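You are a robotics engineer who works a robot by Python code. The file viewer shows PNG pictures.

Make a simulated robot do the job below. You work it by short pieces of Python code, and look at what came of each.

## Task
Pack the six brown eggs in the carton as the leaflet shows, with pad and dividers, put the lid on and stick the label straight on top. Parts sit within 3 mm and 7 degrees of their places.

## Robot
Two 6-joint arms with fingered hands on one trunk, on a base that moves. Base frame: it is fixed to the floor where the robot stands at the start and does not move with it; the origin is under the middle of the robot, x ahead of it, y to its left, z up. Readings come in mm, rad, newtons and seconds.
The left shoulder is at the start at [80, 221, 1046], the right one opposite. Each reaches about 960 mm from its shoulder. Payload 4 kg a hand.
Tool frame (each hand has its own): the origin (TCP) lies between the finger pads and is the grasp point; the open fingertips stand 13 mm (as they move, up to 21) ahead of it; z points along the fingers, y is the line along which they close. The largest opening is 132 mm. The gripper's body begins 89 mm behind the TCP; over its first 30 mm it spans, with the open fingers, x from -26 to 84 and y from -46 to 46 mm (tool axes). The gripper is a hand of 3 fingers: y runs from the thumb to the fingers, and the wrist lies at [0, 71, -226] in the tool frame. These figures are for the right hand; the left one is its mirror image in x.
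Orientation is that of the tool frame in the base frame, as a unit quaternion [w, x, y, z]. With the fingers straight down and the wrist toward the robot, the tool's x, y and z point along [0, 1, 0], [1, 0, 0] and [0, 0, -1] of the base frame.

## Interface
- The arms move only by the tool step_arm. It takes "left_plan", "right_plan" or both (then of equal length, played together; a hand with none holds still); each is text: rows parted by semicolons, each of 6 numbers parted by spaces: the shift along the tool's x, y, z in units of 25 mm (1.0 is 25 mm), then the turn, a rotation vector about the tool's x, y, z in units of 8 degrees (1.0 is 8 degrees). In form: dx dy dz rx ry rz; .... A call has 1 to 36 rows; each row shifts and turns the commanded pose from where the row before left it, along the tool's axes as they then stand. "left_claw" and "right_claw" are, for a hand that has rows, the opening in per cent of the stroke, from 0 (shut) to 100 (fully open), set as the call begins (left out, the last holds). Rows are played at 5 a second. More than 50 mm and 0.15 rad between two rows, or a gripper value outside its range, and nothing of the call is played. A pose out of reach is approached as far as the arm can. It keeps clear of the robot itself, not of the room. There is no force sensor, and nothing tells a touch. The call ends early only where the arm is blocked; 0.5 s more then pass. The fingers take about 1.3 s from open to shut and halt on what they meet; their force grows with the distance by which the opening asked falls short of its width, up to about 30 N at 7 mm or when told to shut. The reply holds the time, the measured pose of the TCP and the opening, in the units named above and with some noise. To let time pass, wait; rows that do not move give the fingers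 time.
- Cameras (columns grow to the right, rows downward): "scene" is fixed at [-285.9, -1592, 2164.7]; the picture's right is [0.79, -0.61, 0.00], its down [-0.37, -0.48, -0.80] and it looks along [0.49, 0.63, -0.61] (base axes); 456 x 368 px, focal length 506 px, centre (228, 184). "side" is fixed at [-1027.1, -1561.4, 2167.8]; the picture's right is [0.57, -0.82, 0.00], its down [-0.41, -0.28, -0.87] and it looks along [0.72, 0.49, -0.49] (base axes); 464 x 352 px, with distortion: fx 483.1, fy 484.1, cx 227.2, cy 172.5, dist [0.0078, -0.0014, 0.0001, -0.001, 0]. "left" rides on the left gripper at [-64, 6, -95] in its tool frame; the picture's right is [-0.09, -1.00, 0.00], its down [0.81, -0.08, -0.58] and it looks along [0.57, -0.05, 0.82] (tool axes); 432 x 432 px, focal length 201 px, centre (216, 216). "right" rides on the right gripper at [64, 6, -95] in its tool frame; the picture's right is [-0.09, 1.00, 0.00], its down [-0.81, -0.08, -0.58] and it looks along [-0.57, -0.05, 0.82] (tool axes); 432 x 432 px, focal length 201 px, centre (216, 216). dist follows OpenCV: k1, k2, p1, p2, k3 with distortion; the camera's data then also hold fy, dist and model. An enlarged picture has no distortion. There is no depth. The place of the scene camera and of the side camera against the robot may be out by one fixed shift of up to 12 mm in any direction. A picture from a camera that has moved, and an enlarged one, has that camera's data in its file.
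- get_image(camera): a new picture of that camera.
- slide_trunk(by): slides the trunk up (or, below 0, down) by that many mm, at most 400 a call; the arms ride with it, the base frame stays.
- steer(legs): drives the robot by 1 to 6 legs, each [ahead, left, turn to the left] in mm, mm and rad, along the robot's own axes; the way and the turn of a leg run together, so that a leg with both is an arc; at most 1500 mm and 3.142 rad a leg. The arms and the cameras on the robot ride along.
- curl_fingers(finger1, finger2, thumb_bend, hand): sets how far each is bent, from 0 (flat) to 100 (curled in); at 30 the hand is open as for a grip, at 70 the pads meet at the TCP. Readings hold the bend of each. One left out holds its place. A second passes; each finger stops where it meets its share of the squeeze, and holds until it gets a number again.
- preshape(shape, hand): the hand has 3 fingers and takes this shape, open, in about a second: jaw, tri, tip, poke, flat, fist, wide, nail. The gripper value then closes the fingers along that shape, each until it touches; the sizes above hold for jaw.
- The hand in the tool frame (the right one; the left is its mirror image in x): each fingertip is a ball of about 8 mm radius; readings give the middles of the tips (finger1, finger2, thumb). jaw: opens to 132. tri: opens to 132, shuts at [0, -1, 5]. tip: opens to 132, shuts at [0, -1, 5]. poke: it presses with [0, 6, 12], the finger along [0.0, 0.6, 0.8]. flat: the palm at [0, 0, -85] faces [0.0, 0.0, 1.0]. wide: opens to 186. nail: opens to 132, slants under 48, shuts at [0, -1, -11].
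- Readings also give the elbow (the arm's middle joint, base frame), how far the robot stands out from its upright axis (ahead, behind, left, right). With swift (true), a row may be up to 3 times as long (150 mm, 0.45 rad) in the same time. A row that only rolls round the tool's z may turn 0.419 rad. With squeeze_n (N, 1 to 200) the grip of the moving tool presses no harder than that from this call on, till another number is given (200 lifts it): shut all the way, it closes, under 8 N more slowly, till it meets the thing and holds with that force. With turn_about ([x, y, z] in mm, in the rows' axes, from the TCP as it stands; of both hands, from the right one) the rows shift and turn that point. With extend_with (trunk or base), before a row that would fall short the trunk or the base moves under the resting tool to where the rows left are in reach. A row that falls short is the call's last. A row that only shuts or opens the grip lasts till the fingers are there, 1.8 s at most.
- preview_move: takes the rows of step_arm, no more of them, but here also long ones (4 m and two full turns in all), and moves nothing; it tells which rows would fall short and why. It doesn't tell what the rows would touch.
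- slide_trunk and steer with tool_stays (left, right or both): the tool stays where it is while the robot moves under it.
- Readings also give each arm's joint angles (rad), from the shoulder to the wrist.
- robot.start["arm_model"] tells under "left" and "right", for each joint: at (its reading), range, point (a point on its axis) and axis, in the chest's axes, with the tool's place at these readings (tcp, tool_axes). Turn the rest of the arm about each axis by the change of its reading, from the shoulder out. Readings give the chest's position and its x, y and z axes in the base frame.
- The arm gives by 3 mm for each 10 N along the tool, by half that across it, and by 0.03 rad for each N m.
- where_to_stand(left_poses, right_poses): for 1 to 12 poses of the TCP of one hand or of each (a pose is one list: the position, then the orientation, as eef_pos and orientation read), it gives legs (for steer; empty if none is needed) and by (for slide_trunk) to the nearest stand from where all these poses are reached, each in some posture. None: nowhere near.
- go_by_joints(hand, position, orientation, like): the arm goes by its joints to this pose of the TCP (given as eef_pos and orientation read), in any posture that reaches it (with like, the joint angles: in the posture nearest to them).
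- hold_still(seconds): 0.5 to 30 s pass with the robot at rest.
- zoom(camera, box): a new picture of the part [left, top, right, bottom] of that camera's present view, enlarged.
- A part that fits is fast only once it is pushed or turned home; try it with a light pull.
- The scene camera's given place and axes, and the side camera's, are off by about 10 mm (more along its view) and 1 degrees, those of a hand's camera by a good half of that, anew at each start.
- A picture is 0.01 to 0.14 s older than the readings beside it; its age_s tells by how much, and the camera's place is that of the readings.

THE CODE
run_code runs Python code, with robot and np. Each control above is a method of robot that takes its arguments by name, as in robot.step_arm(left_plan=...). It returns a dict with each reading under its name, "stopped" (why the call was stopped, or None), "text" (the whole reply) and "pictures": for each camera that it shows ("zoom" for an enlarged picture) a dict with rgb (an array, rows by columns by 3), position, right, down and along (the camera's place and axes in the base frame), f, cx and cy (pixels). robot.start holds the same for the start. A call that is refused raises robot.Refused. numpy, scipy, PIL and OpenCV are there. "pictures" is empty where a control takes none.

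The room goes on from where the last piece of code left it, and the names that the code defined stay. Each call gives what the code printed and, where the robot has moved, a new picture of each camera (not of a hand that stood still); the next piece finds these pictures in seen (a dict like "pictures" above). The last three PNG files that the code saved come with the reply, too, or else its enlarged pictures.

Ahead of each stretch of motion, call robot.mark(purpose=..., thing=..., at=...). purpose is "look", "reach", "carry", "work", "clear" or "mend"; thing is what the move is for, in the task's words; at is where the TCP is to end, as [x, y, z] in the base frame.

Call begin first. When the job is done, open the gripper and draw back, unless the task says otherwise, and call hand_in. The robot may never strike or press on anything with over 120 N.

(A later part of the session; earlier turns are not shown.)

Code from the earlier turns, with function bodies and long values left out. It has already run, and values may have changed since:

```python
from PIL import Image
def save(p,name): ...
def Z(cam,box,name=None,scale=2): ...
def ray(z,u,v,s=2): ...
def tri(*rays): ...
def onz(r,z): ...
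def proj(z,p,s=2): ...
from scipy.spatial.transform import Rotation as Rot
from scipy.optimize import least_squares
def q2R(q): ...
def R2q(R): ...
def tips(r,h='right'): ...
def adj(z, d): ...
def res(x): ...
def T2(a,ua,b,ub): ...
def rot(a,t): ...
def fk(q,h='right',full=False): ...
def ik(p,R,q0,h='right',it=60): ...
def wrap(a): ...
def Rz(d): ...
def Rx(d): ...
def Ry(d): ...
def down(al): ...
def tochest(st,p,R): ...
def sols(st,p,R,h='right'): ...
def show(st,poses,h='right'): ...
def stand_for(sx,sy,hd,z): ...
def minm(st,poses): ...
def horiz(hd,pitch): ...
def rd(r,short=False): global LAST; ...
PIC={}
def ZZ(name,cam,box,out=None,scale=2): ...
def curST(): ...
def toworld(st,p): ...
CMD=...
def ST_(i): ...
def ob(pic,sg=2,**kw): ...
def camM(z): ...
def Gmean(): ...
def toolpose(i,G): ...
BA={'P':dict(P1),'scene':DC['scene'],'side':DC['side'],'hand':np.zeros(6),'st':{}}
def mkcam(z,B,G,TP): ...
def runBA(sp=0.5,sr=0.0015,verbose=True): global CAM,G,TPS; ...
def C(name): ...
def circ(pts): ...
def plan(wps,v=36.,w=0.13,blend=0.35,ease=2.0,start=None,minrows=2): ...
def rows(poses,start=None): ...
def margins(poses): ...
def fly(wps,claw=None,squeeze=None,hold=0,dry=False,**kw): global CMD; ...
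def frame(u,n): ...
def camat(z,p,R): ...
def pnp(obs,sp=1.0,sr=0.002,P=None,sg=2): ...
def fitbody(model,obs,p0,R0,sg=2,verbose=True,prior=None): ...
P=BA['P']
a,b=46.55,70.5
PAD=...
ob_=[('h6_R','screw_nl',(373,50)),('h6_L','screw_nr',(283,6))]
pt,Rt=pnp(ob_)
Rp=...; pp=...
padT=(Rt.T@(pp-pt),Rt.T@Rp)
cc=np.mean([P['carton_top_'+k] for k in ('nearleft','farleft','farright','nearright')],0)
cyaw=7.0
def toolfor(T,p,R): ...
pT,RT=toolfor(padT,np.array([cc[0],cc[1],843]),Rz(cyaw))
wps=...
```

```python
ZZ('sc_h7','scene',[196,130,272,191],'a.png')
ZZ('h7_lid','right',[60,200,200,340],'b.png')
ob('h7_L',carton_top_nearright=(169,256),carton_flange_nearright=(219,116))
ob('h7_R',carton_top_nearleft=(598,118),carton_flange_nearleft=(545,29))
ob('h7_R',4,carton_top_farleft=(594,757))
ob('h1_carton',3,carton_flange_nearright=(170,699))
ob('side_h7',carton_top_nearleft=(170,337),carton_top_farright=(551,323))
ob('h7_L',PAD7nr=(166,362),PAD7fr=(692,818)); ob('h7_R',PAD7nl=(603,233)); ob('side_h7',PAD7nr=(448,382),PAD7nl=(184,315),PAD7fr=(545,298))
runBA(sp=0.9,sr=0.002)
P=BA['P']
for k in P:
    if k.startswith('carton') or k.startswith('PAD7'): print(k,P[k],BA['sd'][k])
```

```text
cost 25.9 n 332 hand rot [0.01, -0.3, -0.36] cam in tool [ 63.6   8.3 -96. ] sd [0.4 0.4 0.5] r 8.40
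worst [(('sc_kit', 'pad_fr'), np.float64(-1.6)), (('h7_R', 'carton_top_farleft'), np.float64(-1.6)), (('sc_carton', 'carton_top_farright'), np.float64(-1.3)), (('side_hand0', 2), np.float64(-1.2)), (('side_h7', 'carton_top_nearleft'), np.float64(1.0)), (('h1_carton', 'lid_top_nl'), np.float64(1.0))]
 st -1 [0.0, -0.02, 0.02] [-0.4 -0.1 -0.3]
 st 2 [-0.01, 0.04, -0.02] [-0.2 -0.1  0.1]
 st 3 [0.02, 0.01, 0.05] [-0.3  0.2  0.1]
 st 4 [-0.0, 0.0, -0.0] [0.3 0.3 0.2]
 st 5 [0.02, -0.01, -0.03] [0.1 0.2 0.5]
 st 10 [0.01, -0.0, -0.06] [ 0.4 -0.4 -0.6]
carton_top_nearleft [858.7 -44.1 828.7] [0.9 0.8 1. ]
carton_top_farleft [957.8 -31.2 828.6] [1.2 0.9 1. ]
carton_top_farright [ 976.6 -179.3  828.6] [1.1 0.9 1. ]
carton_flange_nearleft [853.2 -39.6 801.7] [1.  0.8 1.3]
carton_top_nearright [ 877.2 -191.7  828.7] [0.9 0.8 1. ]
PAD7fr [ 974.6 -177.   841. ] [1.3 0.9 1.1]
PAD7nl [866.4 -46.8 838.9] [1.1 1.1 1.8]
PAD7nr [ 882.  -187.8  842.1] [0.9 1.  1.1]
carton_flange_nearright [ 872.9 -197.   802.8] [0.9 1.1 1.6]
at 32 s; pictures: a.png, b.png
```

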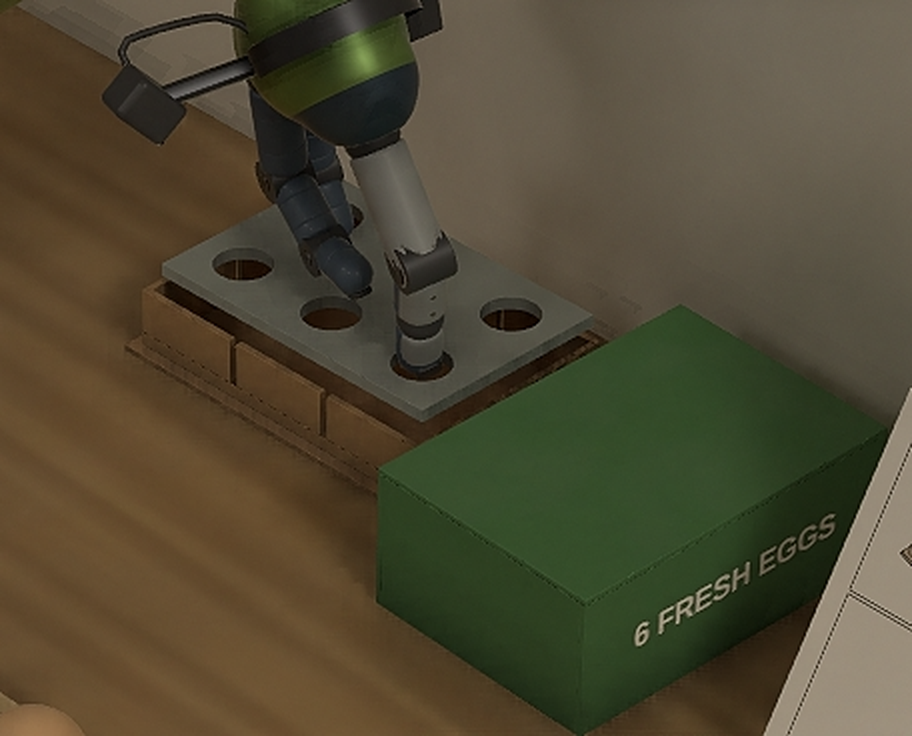

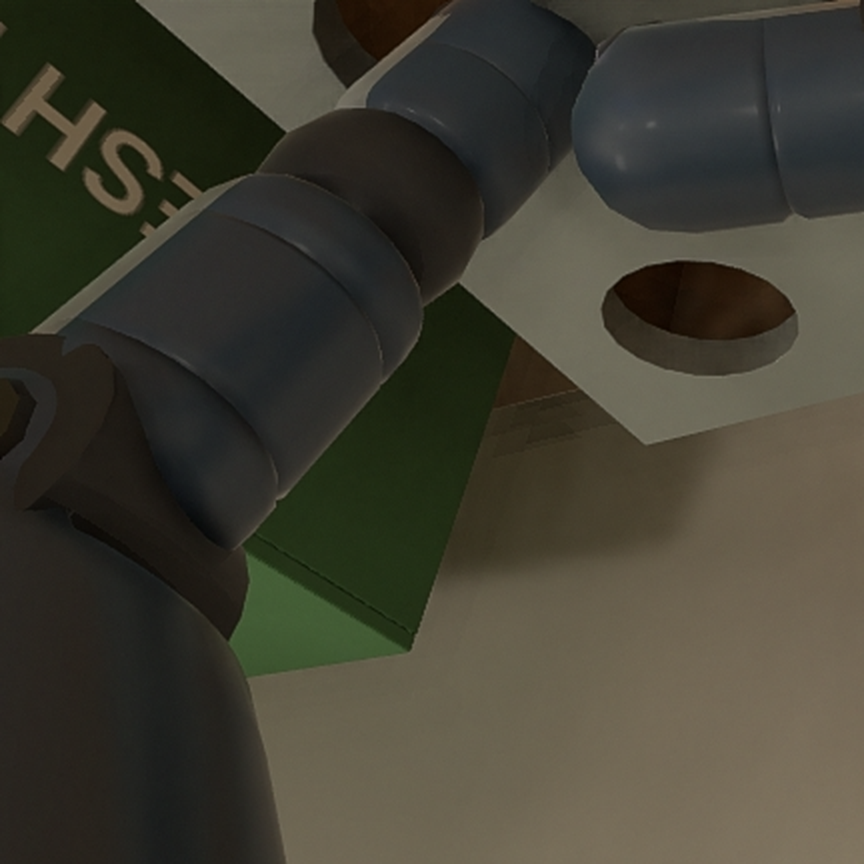

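```python
import cv2
from scipy.ndimage import map_coordinates, gaussian_filter
from PIL import ImageDraw
def img(pic):
    z=PIC[pic]
    if 'fl' not in z: z['fl']=np.sqrt(gaussian_filter(z['rgb'].astype(float),(0.6,0.6,0))+4)*16
    return z['fl']
def measure(pic,cam,A_,B_,w,step=7,minc=1.2):
    I=img(pic); a=proj(cam,A_,1); b=proj(cam,B_,1); L=np.linalg.norm(b-a)
    if L<3: return np.zeros((0,2))
    t=(b-a)/L; n=np.array([-t[1],t[0]]); out=[]
    ss=np.arange(-w-1,w+1.01,0.25); tt=np.arange(-2.5,2.6,1)
    for s in np.arange(3,L-2.5,step):
        c=a+t*s
        if not(w+4<c[0]<I.shape[1]-w-4 and w+4<c[1]<I.shape[0]-w-4): continue
        g=c+ss[:,None,None]*n+tt[None,:,None]*t-0.5
        pr=np.stack([map_coordinates(I[...,k],[g[...,1],g[...,0]],order=1).mean(1) for k in range(3)],1)
        d=np.linalg.norm(pr[4:]-pr[:-4],axis=1); sc=ss[2:-2]
        j=np.argmax(d*np.exp(-0.5*(sc/(w*1.2))**2))
        if d[j]<minc or j<2 or j>len(d)-3: continue
        lo,hi=max(0,j-4),min(len(d),j+5); ww=np.clip(d[lo:hi]-0.6*d[j],0,None)
        out.append(c+n*(ww@sc[lo:hi])/ww.sum())
    return np.array(out).reshape(-1,2)
def cams_from(v,pics):
    o={}
    for k in pics:
        z=PIC[k]
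        if z['cam']=='right':
            i=z['state']; p,R=toolpose(i,G); d=v.get('st%d'%i,np.zeros(6))
            o[k]=camat(z,p+d[3:],Rot.from_rotvec(np.radians(d[:3])).as_matrix()@R)
        else:
            d=v.get(z['cam'],np.zeros(2)); o[k]=adj(adj(z,BA[z['cam']]),np.r_[d[0]/2300,d[1]/2300,0,0,0,0])
    return o
def efit(par,edges,pts=None,ws=(6,4,2.5,2),sg=0.5,show=None,extra=None,verbose=True):
    """par: name->(value,sigma); edges(v)->[(pic,A,B)]; pts(v)->[(pic,xyz,uv2x,sigma)]"""
    nm=list(par); x0=np.concatenate([np.atleast_1d(np.array(par[k][0],float)) for k in nm]); s0=np.concatenate([np.ones(np.size(par[k][0]))*par[k][1] for k in nm])
    ix=np.cumsum([0]+[np.size(par[k][0]) for k in nm])
    def un(x): return {k:(x[ix[j]:ix[j+1]] if np.ndim(par[k][0]) else x[ix[j]]) for j,k in enumerate(nm)}
    x=x0.copy(); pics=sorted({e[0] for e in edges(un(x))}|({e[0] for e in pts(un(x))} if pts else set()))
    for w in ((None,) if pts else ())+tuple(ws):
        v=un(x); cs=cams_from(v,pics)
        M=[measure(k,cs[k],A_,B_,w if PIC[k]['cam']=='right' else min(w,max(1.5,w/2))) for k,A_,B_ in edges(v)] if w else None
        def f(x,det=False):
            v=un(x); cs=cams_from(v,pics); r=[]; D=[]
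            if M is not None:
              for (k,A_,B_),m in zip(edges(v),M):
                if len(m)==0: D.append(None); continue
                a=proj(cs[k],A_,1); b=proj(cs[k],B_,1); t=(b-a)/np.linalg.norm(b-a); d=(m-a)@np.array([-t[1],t[0]])
                D.append((len(m),round(float(np.median(d)),2),round(float(d.std()),2))); r.append(d/sg*min(1,np.sqrt(6/len(m))))
            if det: return D
            if pts:
                for k,p,uv,s in pts(v): r.append((proj(cs[k],p)-uv)/s)
            if extra: r.append(np.array(extra(v)))
            return np.concatenate(r+[(x-x0)/s0])
        s=least_squares(f,x,x_scale=np.minimum(s0,1),loss='soft_l1',f_scale=1.0,max_nfev=20); x=s.x
    v=un(x); sd=un(np.sqrt(np.diag(np.linalg.pinv(s.jac.T@s.jac))))
    if verbose:
        for k in nm: print(' ',k,np.round(v[k],2).tolist(),'+-',np.round(sd[k],2).tolist())
        if M is not None and verbose>1:
            for e,d in zip(edges(v),f(x,True)): print('   ',e[0],d)
        elif M is not None: print('  edges',[d and d[1] for d in f(x,True)])
    if show:
        cs=cams_from(v,pics)
        for k,fn in zip(show,('a.png','b.png','c.png')):
            im=Image.fromarray(PIC[k]['rgb']); im=im.resize((im.width*2,im.height*2),Image.LANCZOS); dr=ImageDraw.Draw(im)
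            for j,(kk,A_,B_) in enumerate(edges(v)):
                if kk==k:
                    dr.line([tuple(proj(cs[k],A_)),tuple(proj(cs[k],B_))],fill=(0,255,255),width=1)
                    if M is not None:
                        for m in M[j]: dr.ellipse([2*m[0]-1,2*m[1]-1,2*m[0]+1,2*m[1]+1],fill=(255,0,0))
            im.save(fn)
    return v
def pose6(d): return np.array(d[:3]),Rot.from_euler('ZYX',d[3:6],degrees=True).as_matrix()
def pose4(d): return np.array(d[:3]),Rz(d[3])
def seg(pose,A_,B_,t0=0.03,t1=0.97):
    A_=pose[0]+pose[1]@np.array(A_,float); B_=pose[0]+pose[1]@np.array(B_,float); return A_+(B_-A_)*t0,A_+(B_-A_)*t1
def W(pose,a): return pose[0]+pose[1]@np.array(a,float)
i7=PIC['h7_L']['state']; i1=PIC['h1_carton']['state']
def edges(v):
    c=pose4(v['car']); a,b,w=v['cd']; fa,fb,fz=v['fl']; pd=pose6(v['pad']); pa,pb,pt=v['pd']; E=[]
    def e(pics,po,A_,B_,*t):
        for k in pics.split(): E.append((k,)+seg(po,A_,B_,*t))
    for t in ((0.02,0.30),(0.37,0.63),(0.70,0.98)):
        e('h7_L h7_R h1_carton',c,(-a+w,-b,0),(-a+w,b,0),max(t[0],0.04),min(t[1],0.96))
        e('h7_L h7_R h1_carton',c,(-a,-b,0),(-a,b,0),*t)
        e('h1_carton sc_carton side_carton',c,(a,-b,0),(a,b,0),*t); e('h1_carton',c,(a-w,-b,0),(a-w,b,0),*t)
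    e('h7_R',c,(-a,b,0),(a,b,0),0.0,0.10); e('h7_R',c,(-a,b-w,0),(a,b-w,0),0.04,0.10)
    e('h7_L',c,(-a,-b,0),(a,-b,0),0.0,0.11); e('h7_L',c,(-a,-b+w,0),(a,-b+w,0),0.04,0.10)
    e('h7_L',c,(-a,-b,0),(-a,-b,fz),0.03,0.7); e('h7_R',c,(-a,b,0),(-a,b,fz),0.03,0.6)
    for t in ((0.04,0.45),(0.55,0.96)):
        e('h1_carton sc_carton side_carton',c,(-a,b,0),(a,b,0),*t); e('h1_carton',c,(-a,b-w,0),(a,b-w,0),*t)
        e('h1_carton',c,(-a,-b,0),(a,-b,0),*t); e('h1_carton',c,(-a,-b+w,0),(a,-b+w,0),*t)
    e('h7_L h7_R',pd,(-pa,-pb,-pt),(-pa,pb,-pt)); e('h7_L h7_R',pd,(-pa,-pb,0),(-pa,pb,0))
    e('h7_R',pd,(-pa,pb,0),(pa,pb,0),0.02,0.55); e('h7_L',pd,(-pa,-pb,0),(pa,-pb,0),0.02,0.25); e('h7_L',pd,(-pa,-pb,0),(pa,-pb,0),0.62,0.98)
    e('h7_L',pd,(pa,-pb,0),(pa,pb,0),0.02,0.3)
    e('sc_h7 side_h7',pd,(-pa,-pb,-pt),(-pa,pb,-pt)); e('sc_h7 side_h7',pd,(-pa,pb,0),(pa,pb,0),0.03,0.5); e('sc_h7',pd,(-pa,-pb,-pt),(pa,-pb,-pt)); e('sc_h7',pd,(pa,-pb,0),(pa,pb,0),0.03,0.45);e('side_h7',pd,(pa,-pb,0),(pa,pb,0),0.03,0.3)
    return E
def pts(v):
    c=pose4(v['car']); a,b,w=v['cd']; pd=pose6(v['pad']); pa,pb,pt=v['pd']
    return [('h7_L',W(c,(-a,-b,0)),(169,256),3),('h7_R',W(c,(-a,b,0)),(598,118),3),('h7_R',W(c,(-a+w,b-w,0)),(568,165),4),('h7_L',W(c,(-a+w,-b+w,0)),(213,267),4),
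     ('h1_carton',W(c,(-a,b,0)),(372,128),3),('h1_carton',W(c,(a,b,0)),(691,191),3),('h1_carton',W(c,(a,-b,0)),(490,743),3),('h1_carton',W(c,(-a,-b,0)),(205,693),3),
     ('side_h7',W(c,(-a,b,0)),(170,337),3),('side_h7',W(c,(a,-b,0)),(551,323),3),('sc_h7',W(c,(-a,b,0)),(142,290),3),
     ('h7_L',W(pd,(-pa,-pb,0)),(166,362),3),('h7_L',W(pd,(pa,-pb,0)),(692,818),3),('h7_R',W(pd,(-pa,pb,0)),(603,233),3),('h7_R',W(pd,(-pa,pb,-pt)),(580,222),4),('h7_L',W(pd,(-pa,-pb,-pt)),(191,328),4),
     ('side_h7',W(pd,(-pa,-pb,0)),(448,382),3),('side_h7',W(pd,(-pa,pb,0)),(184,315),3),('side_h7',W(pd,(pa,-pb,0)),(545,298),3),('sc_h7',W(pd,(-pa,-pb,0)),(423,412),3),('sc_h7',W(pd,(-pa,pb,0)),(162,265),3),('sc_h7',W(pd,(pa,-pb,0)),(593,316),3)]
par={'car':([917.6,-111.6,828.5,7.1],[3,3,1.5,1]),'cd':([50.1,74.5,3],[0.5,0.5,0.5]),'fl':([55,79.5,-26],0.01),'pad':([919,-112,842,7,0,0],[3,3,3,2,2,2]),'pd':([46.5,70.55,5],[0.15,0.15,0.3]),
 'st%d'%i7:(np.zeros(6),[.1,.1,.1,.8,.8,.8]),'st%d'%i1:(np.zeros(6),[.1,.1,.1,.8,.8,.8]),'scene':(np.zeros(2),1),'side':(np.zeros(2),1)}
v=efit(par,edges,pts,ws=(4,2.5,2),show=['h7_L','h7_R','sc_h7'])
```

```text
car [917.2, -111.55, 828.95, 7.18] +- [0.63, 0.59, 0.66, 0.06]
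  cd [50.18, 74.5, 2.9] +- [0.08, 0.1, 0.02]
  fl [55.0, 79.5, -26.0] +- [0.01, 0.01, 0.01]
  pad [919.63, -111.97, 840.81, 6.47, 0.87, -1.07] +- [0.61, 0.59, 0.62, 0.09, 0.13, 0.13]
  pd [46.53, 70.68, 5.3] +- [0.09, 0.1, 0.1]
  st10 [0.02, 0.14, 0.01, -0.04, -0.08, -0.24] +- [0.1, 0.11, 0.07, 0.59, 0.59, 0.58]
  st2 [-0.01, 0.07, 0.01, -0.13, -0.13, 0.06] +- [0.06, 0.06, 0.06, 0.74, 0.71, 0.77]
  scene [0.15, -0.12] +- [0.53, 0.54]
  side [0.54, 0.38] +- [0.46, 0.47]
  edges [0.23, None, 0.14, -0.27, None, -0.13, 0.17, 0.05, -0.91, -0.06, -0.11, -0.06, -0.02, -0.2, -0.2, -0.1, 0.08, 0.08, -0.53, -0.05, None, 0.13, 0.07, None, -0.09, -0.09, 0.08, 0.11, -0.64, 0.03, 0.1, -0.53, -0.05, 0.61, 0.35, -0.57, 0.05, -0.26, -0.05, -0.05, 0.07, -0.17, 0.04, -0.08, 0.0, 0.06, 0.09, -0.11, -0.03, -0.04, 0.05, -0.04, -0.07, -0.01, 0.05, -0.08, -0.16, 0.5, 0.14, -0.05, 0.18, -0.02, 0.98]
at 32 s; pictures: a.png, b.png, c.png
```

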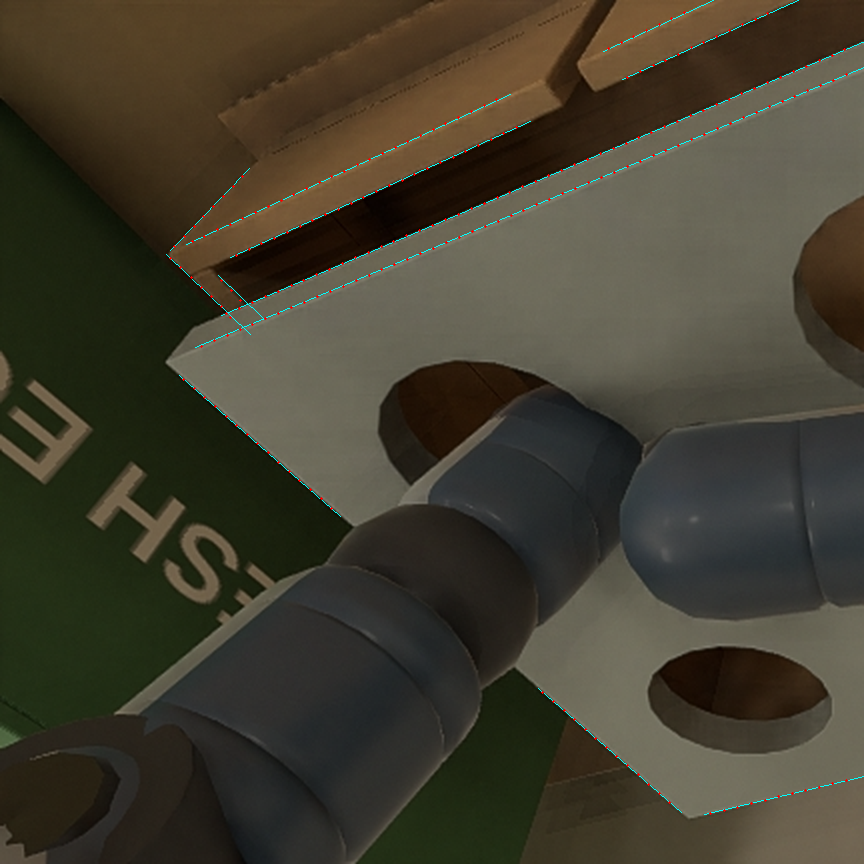

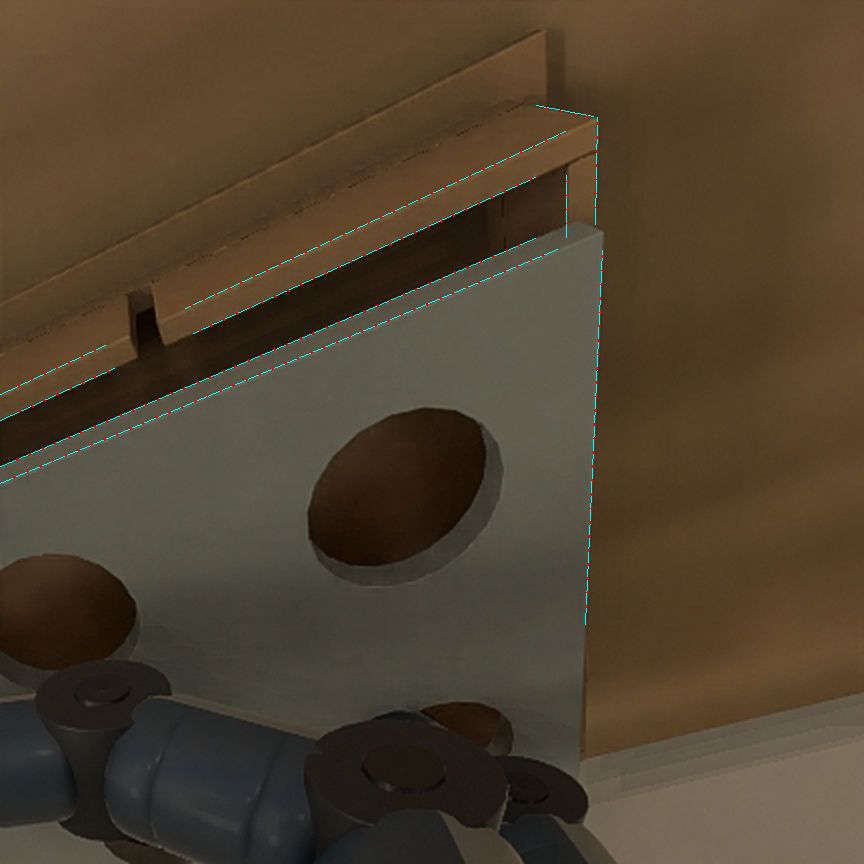

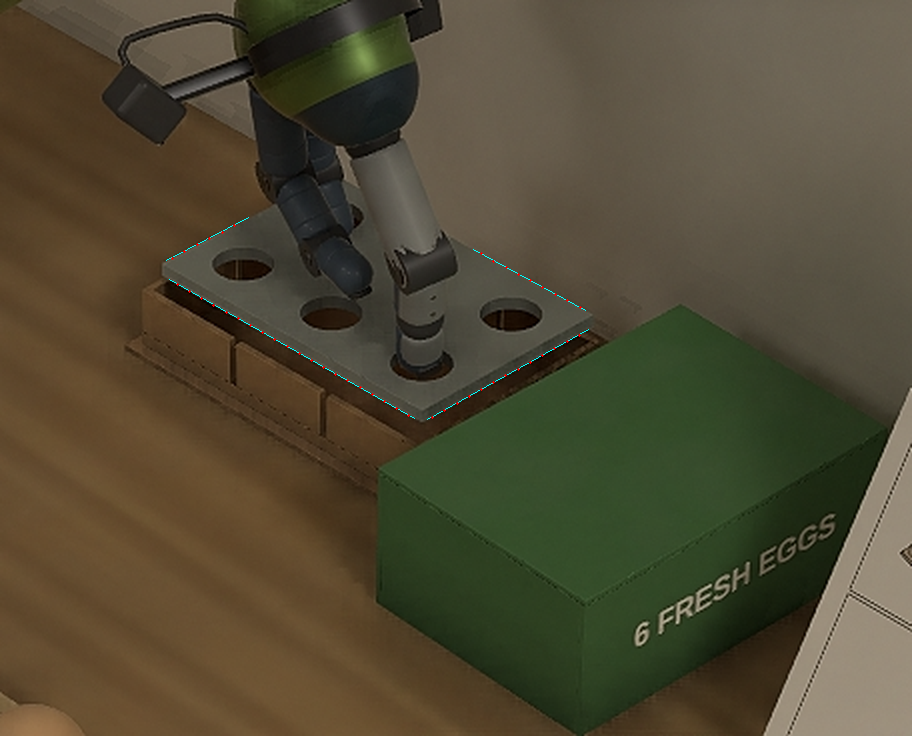

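```python
CAR=v['car'].copy(); CD=v['cd'].copy(); PD=v['pd'].copy()
def corr_to(meas,des):
    dR=des[1]@meas[1].T; return des[0]+dR@(CMD[0]-meas[0]),dR@CMD[1]
t=corr_to(pose6(v['pad']),(np.array([CAR[0],CAR[1],CAR[2]+5.3+2.2]),Rz(CAR[3])))
r=fly([t+(6,)])
def padcheck(tag,guess,show=True,inside=False):
    L,R_,S1,S2=tag+'_L',tag+'_R','sc_'+tag,'side_'+tag
    ZZ(L,'right',[45,130,195,280]); ZZ(R_,'right',[225,15,385,245]); ZZ(S2,'side',[178,140,254,198]); ZZ(S1,'scene',[196,130,272,191])
    i=PIC[L]['state']
    def edges(v):
        c=pose4(v['car']); a,b,w=CD; pd=pose6(v['pad']); pa,pb,pt=PD; E=[]
        def e(pics,po,A_,B_,*t):
            for k in pics: E.append((k,)+seg(po,A_,B_,*t))
        for t in ((0.04,0.30),(0.37,0.63),(0.70,0.96)):
            e([L,R_],c,(-a+w,-b,0),(-a+w,b,0),*t); e([L,R_],c,(-a,-b,0),(-a,b,0),*t)
        e([R_],c,(-a,b,0),(a,b,0),0.0,0.4); e([L],c,(-a,-b,0),(a,-b,0),0.0,0.08)
        e([L],c,(-a,-b,0),(-a,-b,-26),0.03,0.7); e([R_],c,(-a,b,0),(-a,b,-26),0.03,0.6)
        e([L,R_],pd,(-pa,-pb,0),(-pa,pb,0))
        e([R_],pd,(-pa,pb,0),(pa,pb,0),0.02,0.55); e([L],pd,(-pa,-pb,0),(pa,-pb,0),0.02,0.25); e([L],pd,(-pa,-pb,0),(pa,-pb,0),0.62,0.98)
        e([L],pd,(pa,-pb,0),(pa,pb,0),0.02,0.3)
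        e([S1,S2],pd,(-pa,pb,0),(pa,pb,0),0.03,0.5); e([S1],pd,(pa,-pb,0),(pa,pb,0),0.03,0.45)
        return E
    par={'car':(CAR,[.3,.3,.3,.05]),'pad':(guess,[1.5,1.5,1.5,.3,.2,.2]),'st%d'%i:(np.zeros(6),[.12,.12,.12,1,1,1]),'scene':([0.15,-0.12],.3),'side':([0.54,0.38],.3)}
    return efit(par,edges,ws=(8,5,3,2),show=[L,R_,S1] if show else None)
v=padcheck('h8',[CAR[0],CAR[1],CAR[2]+7.5,CAR[3],0,0])
```

```text
t 32.6 stopped None p [909.1, -114.4, 843.3] alpha 79.5 z [0.159, -0.037, -0.987] w 23.5
 q [-11.0, 17.0, 0.0, 62.0, -35.0, -101.0, -44.0] tips [[12.3, -16.9, -21.3], [-11.7, 49.2, 5.0], [0.7, -41.8, 5.5]] bend [88.0, 44.0, 51.0] chest [333.8, -110.8, 1521.0] base [330.9, -111.8, 0.363]
 err [-0.2 -0.5  0.5] [-0.28, 0.02, -0.29] rows 3
  car [917.19, -111.67, 828.75, 7.19] +- [0.25, 0.27, 0.29, 0.05]
  pad [916.77, -111.94, 837.43, 6.96, 0.02, -0.29] +- [0.25, 0.35, 0.3, 0.1, 0.11, 0.24]
  st11 [0.05, -0.04, 0.02, 0.01, 0.02, -0.34] +- [0.12, 0.1, 0.06, 0.25, 0.3, 0.3]
  scene [0.32, -0.16] +- [0.24, 0.24]
  side [0.6, 0.33] +- [0.26, 0.27]
  edges [0.11, None, -0.43, None, 0.12, 0.06, -0.27, 1.7, None, 0.26, None, -0.22, 0.5, 0.27, 0.27, 0.38, 0.05, -0.03, -0.02, -0.03, 0.08, -0.1, 0.04, 0.07, -0.02]
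at 33 s; pictures: scene, right, side, a.png, b.png, c.png
```

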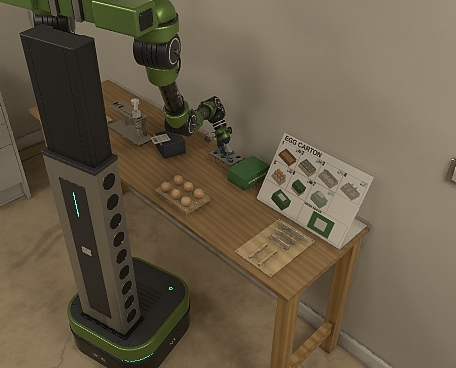

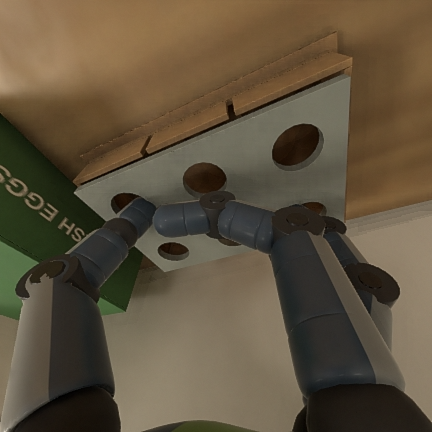

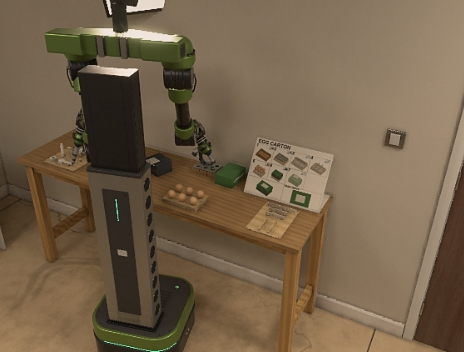

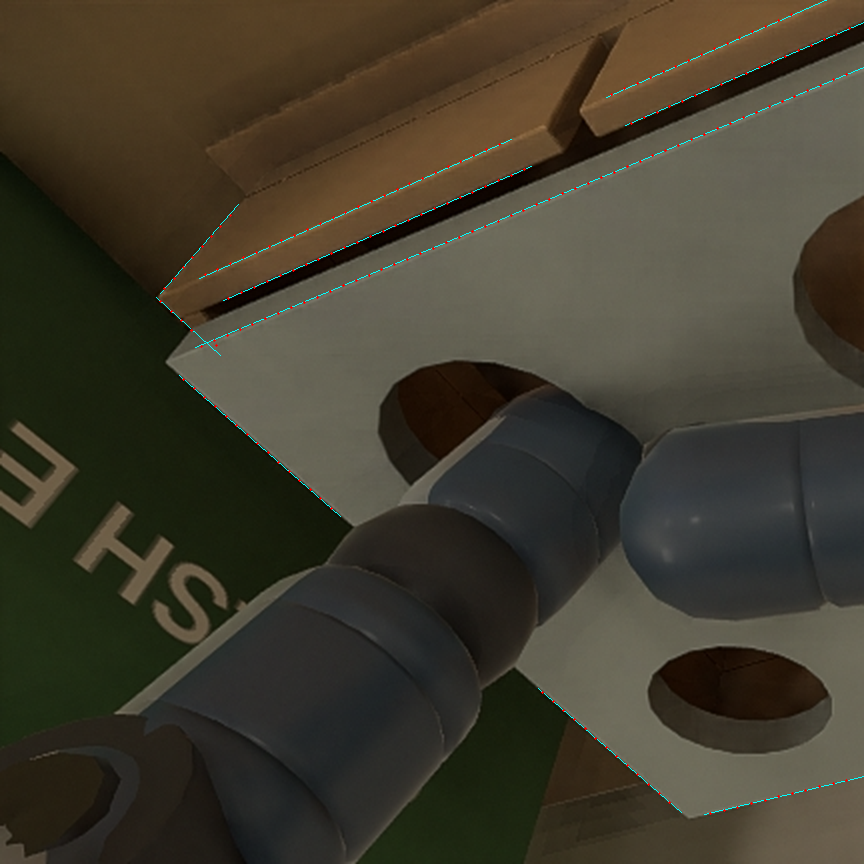

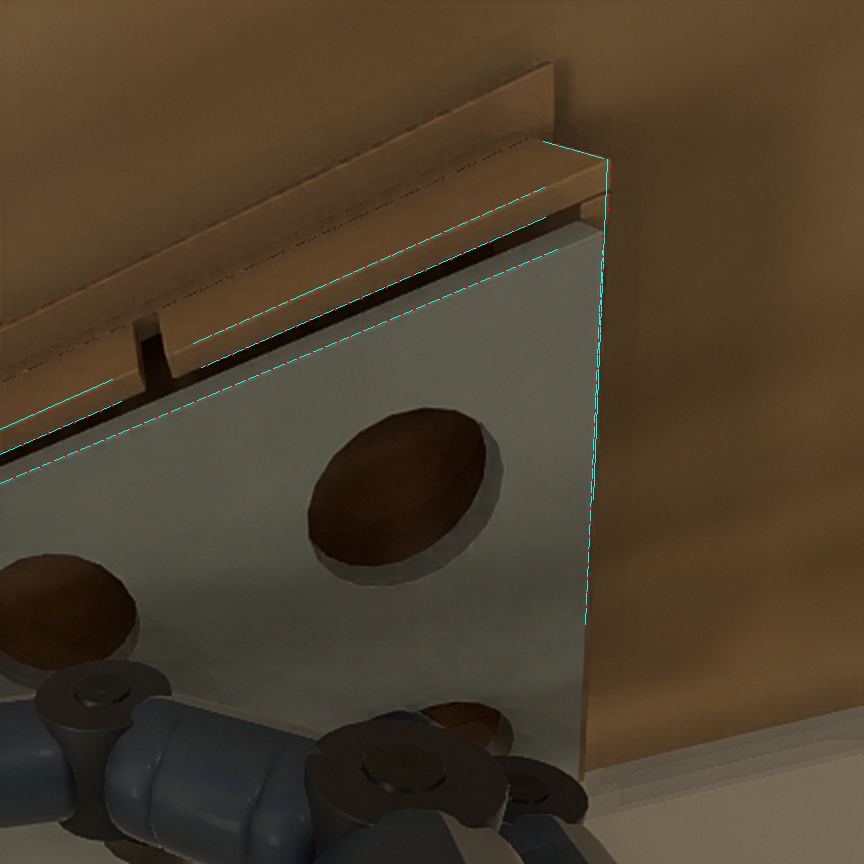

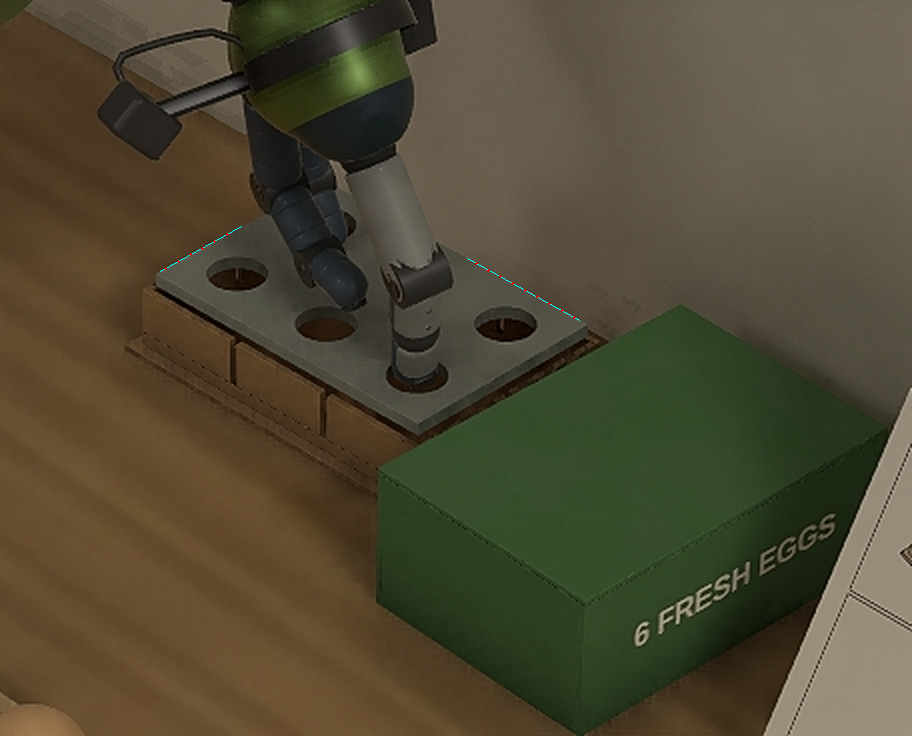

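```python
c=v['car']
t=corr_to(pose6(v['pad']),(np.array([c[0],c[1],v['pad'][2]-1.5]),Rz(c[3])))
r=fly([t+(2,),(t[0]-[0,0,9],t[1],3)],ease=1)
ZZ('h9_L','right',[45,130,195,280],'a.png'); ZZ('h9_R','right',[225,15,385,245],'b.png'); ZZ('sc_h9','scene',[196,130,272,191],'c.png');
```

```text
t 34.0 stopped None p [909.8, -113.9, 832.1] alpha 80.1 z [0.162, -0.026, -0.986] w 23.4
 q [-11.0, 17.0, 0.0, 59.0, -35.0, -98.0, -43.0] tips [[12.3, -16.9, -21.3], [-11.7, 49.2, 5.0], [0.7, -41.8, 5.5]] bend [88.0, 44.0, 51.0] chest [333.9, -110.8, 1521.0] base [330.9, -111.8, 0.363]
 err [ 0.1 -0.2 -0.2] [-0.06, -0.16, 0.1] rows 5
at 34 s; pictures: scene, right, side, a.png, b.png, c.png
```

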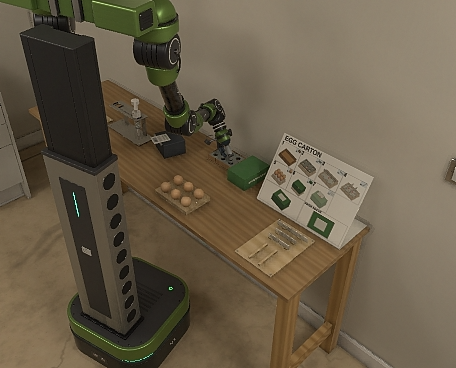

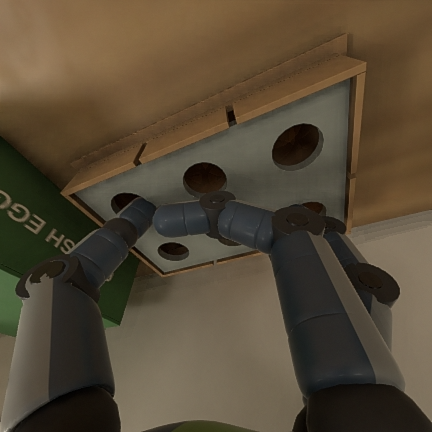

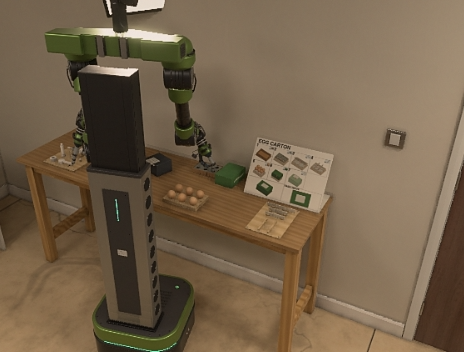

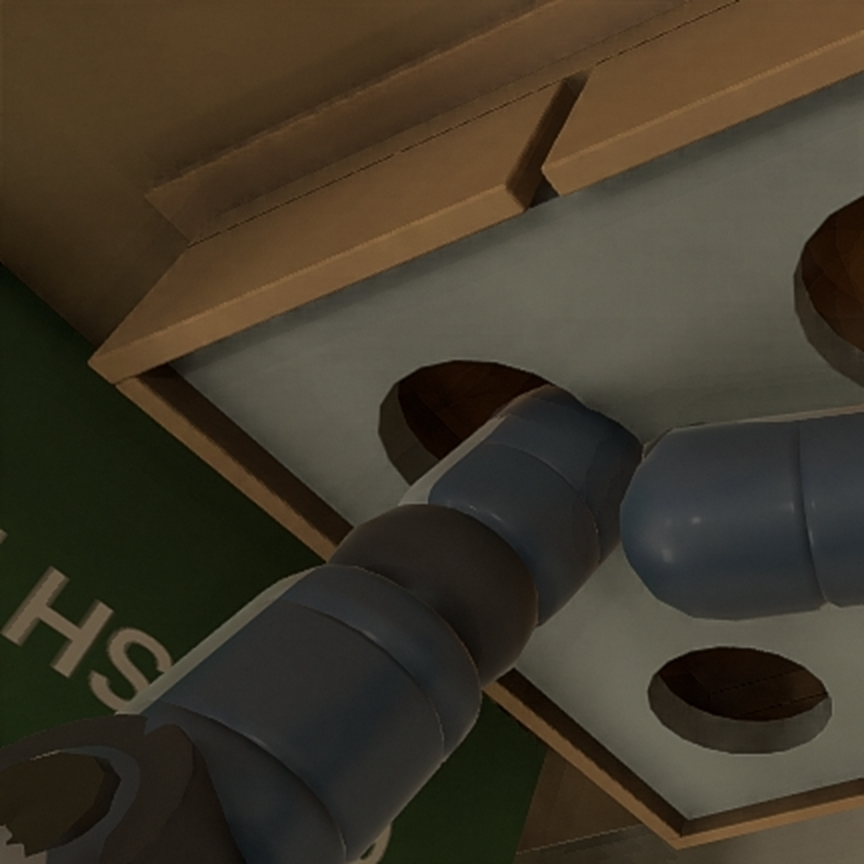

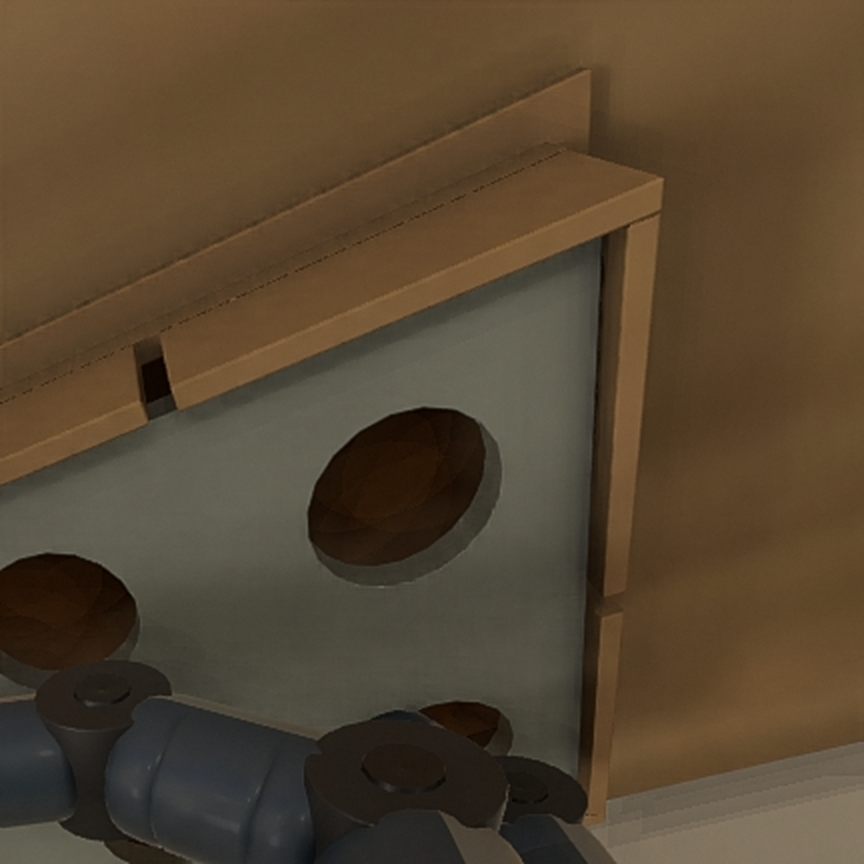

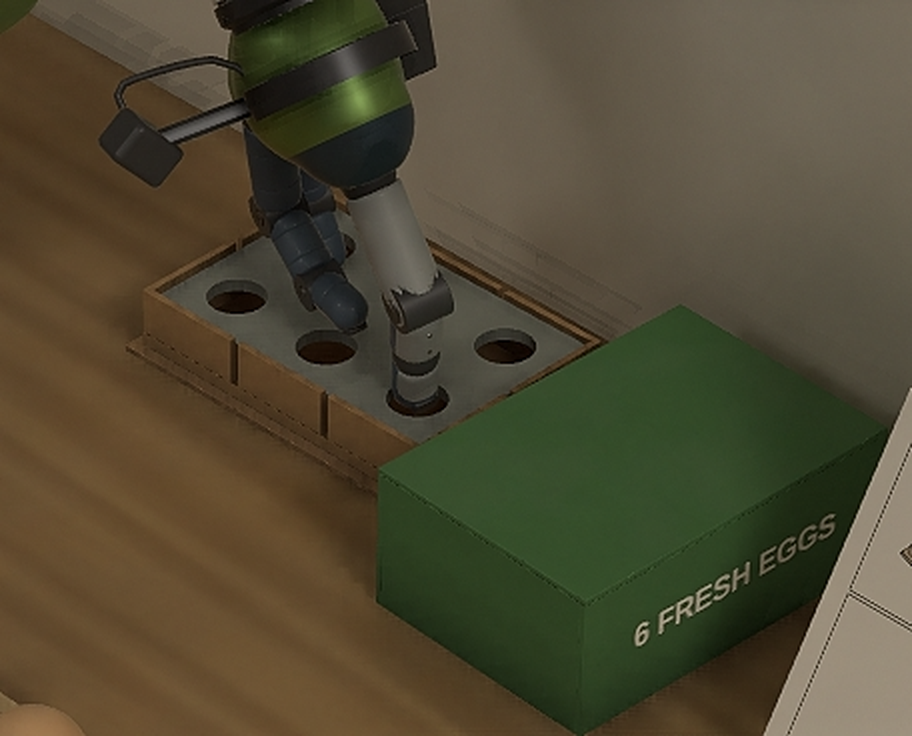

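```python
r=fly([(CMD[0]-[0,0,15],CMD[1],5)],ease=1.5)
robot.mark(purpose="clear",thing="pad",at=(CMD[0]+[0,0,50]).tolist())
r=rd(robot.curl_fingers(finger2=42.5,thumb_bend=47.5,hand="right"))
ZZ('h10_L','right',[15,120,195,300],'a.png'); ZZ('h10_R','right',[225,15,405,255],'b.png'); ZZ('sc_h10','scene',[196,130,272,191],'c.png');
```

```text
t 35.2 stopped None p [909.7, -115.0, 818.1] alpha 80.0 z [0.162, -0.026, -0.986] w 23.4
 q [-11.0, 18.0, 0.0, 55.0, -34.0, -96.0, -41.0] tips [[12.3, -16.9, -21.3], [-12.4, 49.8, 5.5], [0.7, -41.8, 5.5]] bend [88.0, 44.0, 51.0] chest [333.9, -110.8, 1521.0] base [330.9, -111.8, 0.363]
 err [ 0.  -1.3  0.8] [-0.05, -0.16, -0.01] rows 5
t 36.4 stopped None p [909.5, -115.0, 817.8] alpha 80.1 z [0.162, -0.026, -0.986] w 26.8
 q [-11.0, 18.0, 0.0, 55.0, -34.0, -96.0, -41.0] tips [[12.3, -16.9, -21.3], [-12.0, 53.5, 4.3], [0.1, -46.5, 4.4]] bend [88.0, 42.0, 46.0] chest [333.8, -110.8, 1521.0] base [330.9, -111.8, 0.363]
at 36 s; pictures: scene, right, side, a.png, b.png, c.png
```

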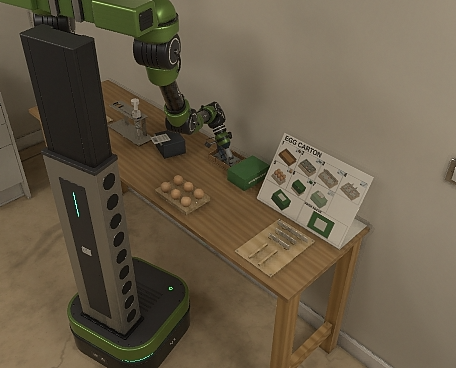

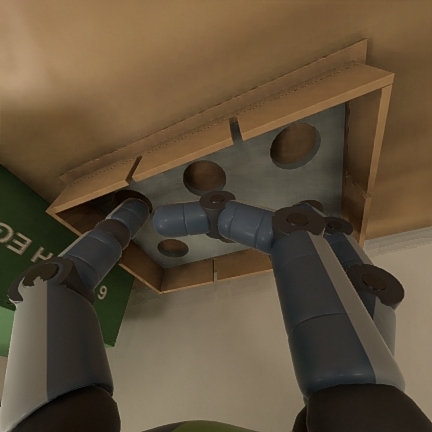

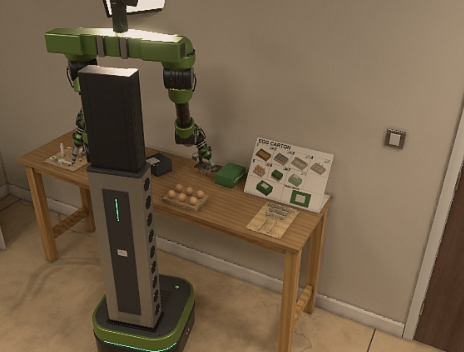

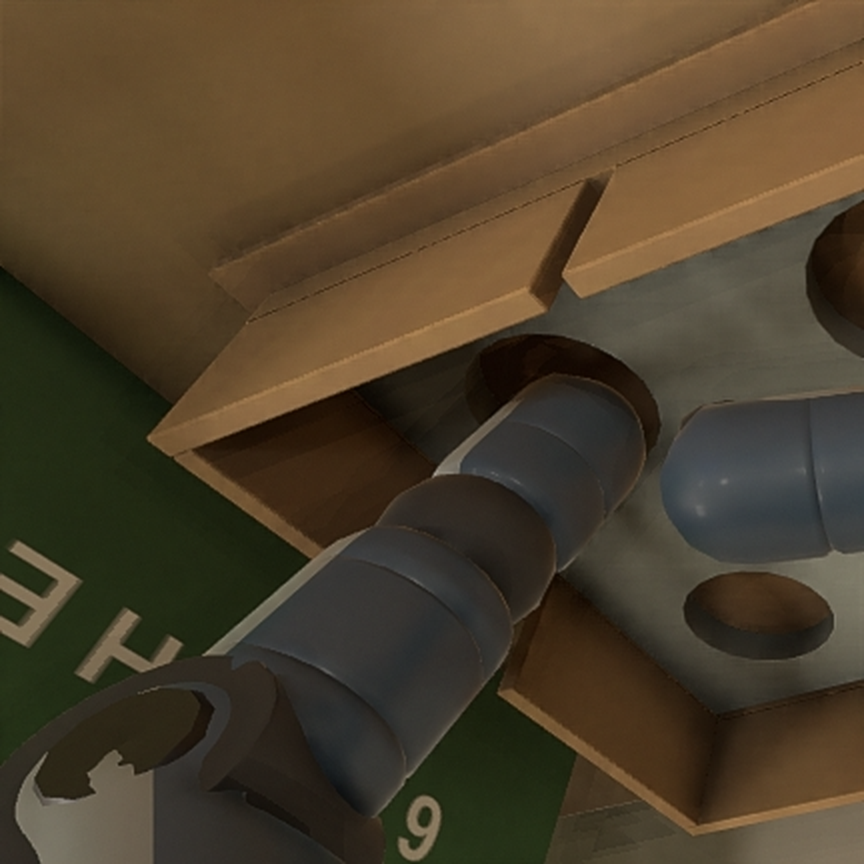

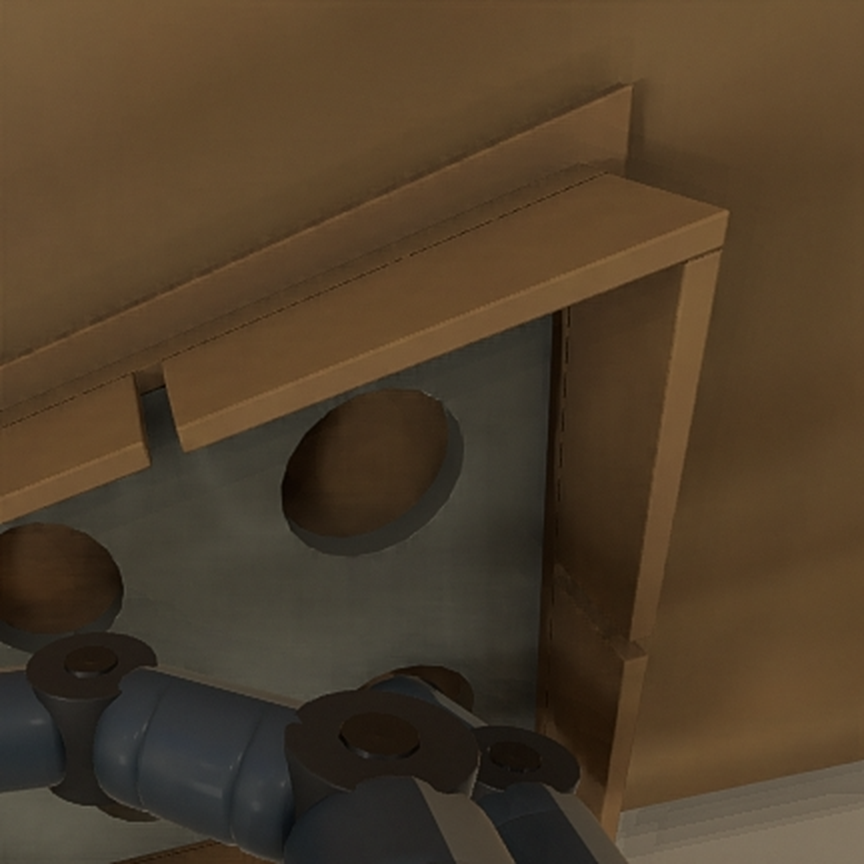

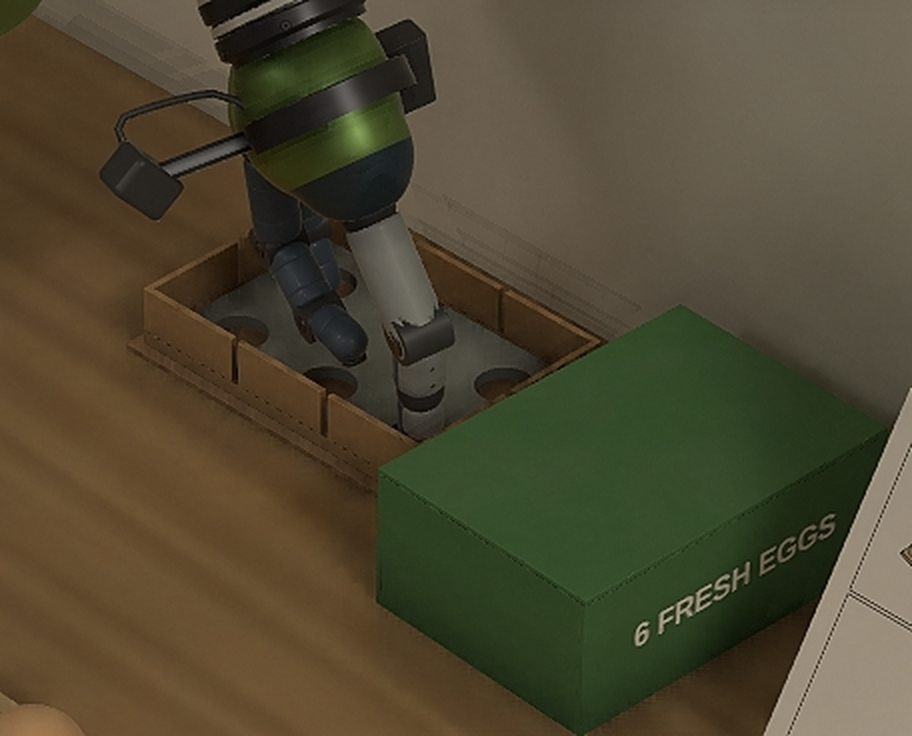

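```python
P=BA['P']
lc=(P['long_l']+P['long_r'])/2; d=P['long_l']-P['long_r']; la=np.degrees(np.arctan2(d[1],d[0]))-90; print(lc,la,np.linalg.norm(d))
pre=lc+[0,0,26]
up=(CMD[0]+[0,0,45],CMD[1],18)
wps=[(np.array([870,-150,893]),down(80)@Ry(-9)),(np.array([800,-340,895]),down(72)@Ry(-6)),(np.array([805,-540,880]),down(35)),(pre+[0,5,12],down(la)),(pre,down(la),15)]
po=plan([up]+wps); print(len(po),margins(po))
```

```text
[ 813.6 -650.7  825.9] 6.60730857008744 147.38543620821562
23 ((6, 4), array([  63.,   29.,   44.,  -29., -101.,  -47.]))
at 36 s; pictures: none, as the robot has not moved
```

```python
r=fly([up],ease=1.5)
robot.mark(purpose="reach",thing="long divider",at=(lc+[0,0,-1.5]).tolist())
r=fly(wps,claw=15)
```

```text
t 37.6 stopped None p [909.0, -114.2, 861.3] alpha 80.1 z [0.162, -0.026, -0.986] w 26.7
 q [-11.0, 15.0, 0.0, 67.0, -35.0, -103.0, -46.0] tips [[12.3, -16.9, -21.3], [-12.0, 53.5, 4.3], [0.1, -46.5, 4.4]] bend [88.0, 42.0, 47.0] chest [333.8, -110.8, 1521.0] base [330.9, -111.8, 0.363]
 err [-0.7 -0.5 -1. ] [-0.06, -0.16, 0.1] rows 4
t 42.9 stopped None p [814.8, -650.6, 851.8] alpha 6.9 z [0.006, 0.0, -1.0] w 19.9
 q [63.0, 29.0, 0.0, 45.0, -29.0, -101.0, -47.0] tips [[11.8, 17.6, 5.1], [-11.3, 18.9, 5.4], [-0.6, -19.3, 3.9]] bend [64.0, 64.0, 64.0] chest [333.1, -113.2, 1520.6] base [330.9, -111.8, 0.363]
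 err [ 1.2  0.1 -0.1] [0.02, -0.32, 0.29] rows 20
at 43 s; pictures: scene, right, side
```

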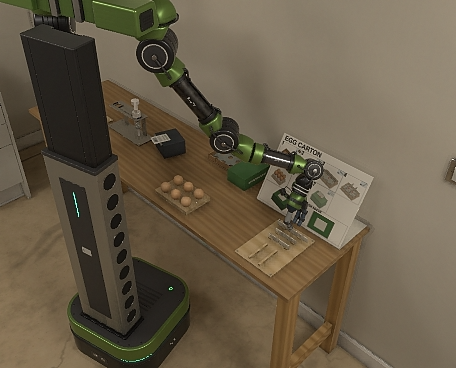

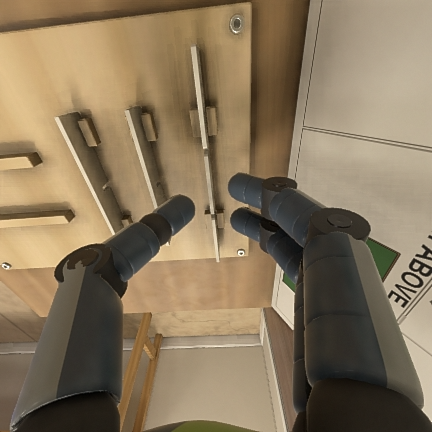

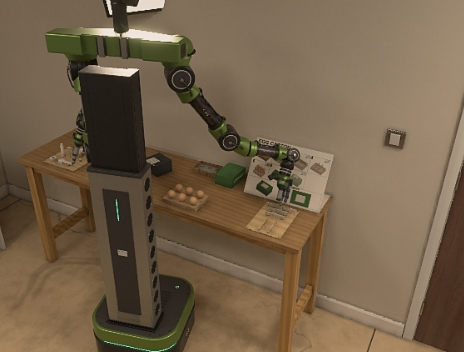

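```python
ZZ('h11_A','right',[130,5,270,145],'a.png'); ZZ('h11_B','right',[140,135,280,275],'b.png'); ZZ('h11_S','right',[30,95,190,255],'c.png')
ZZ('sc_c11','scene',[196,130,272,191]); ZZ('side_c11','side',[178,140,254,198]); ZZ('sc_h11','scene',[250,200,326,261]); ZZ('side_h11','side',[244,180,320,238]);
```

```text
at 43 s; pictures: a.png, b.png, c.png
```

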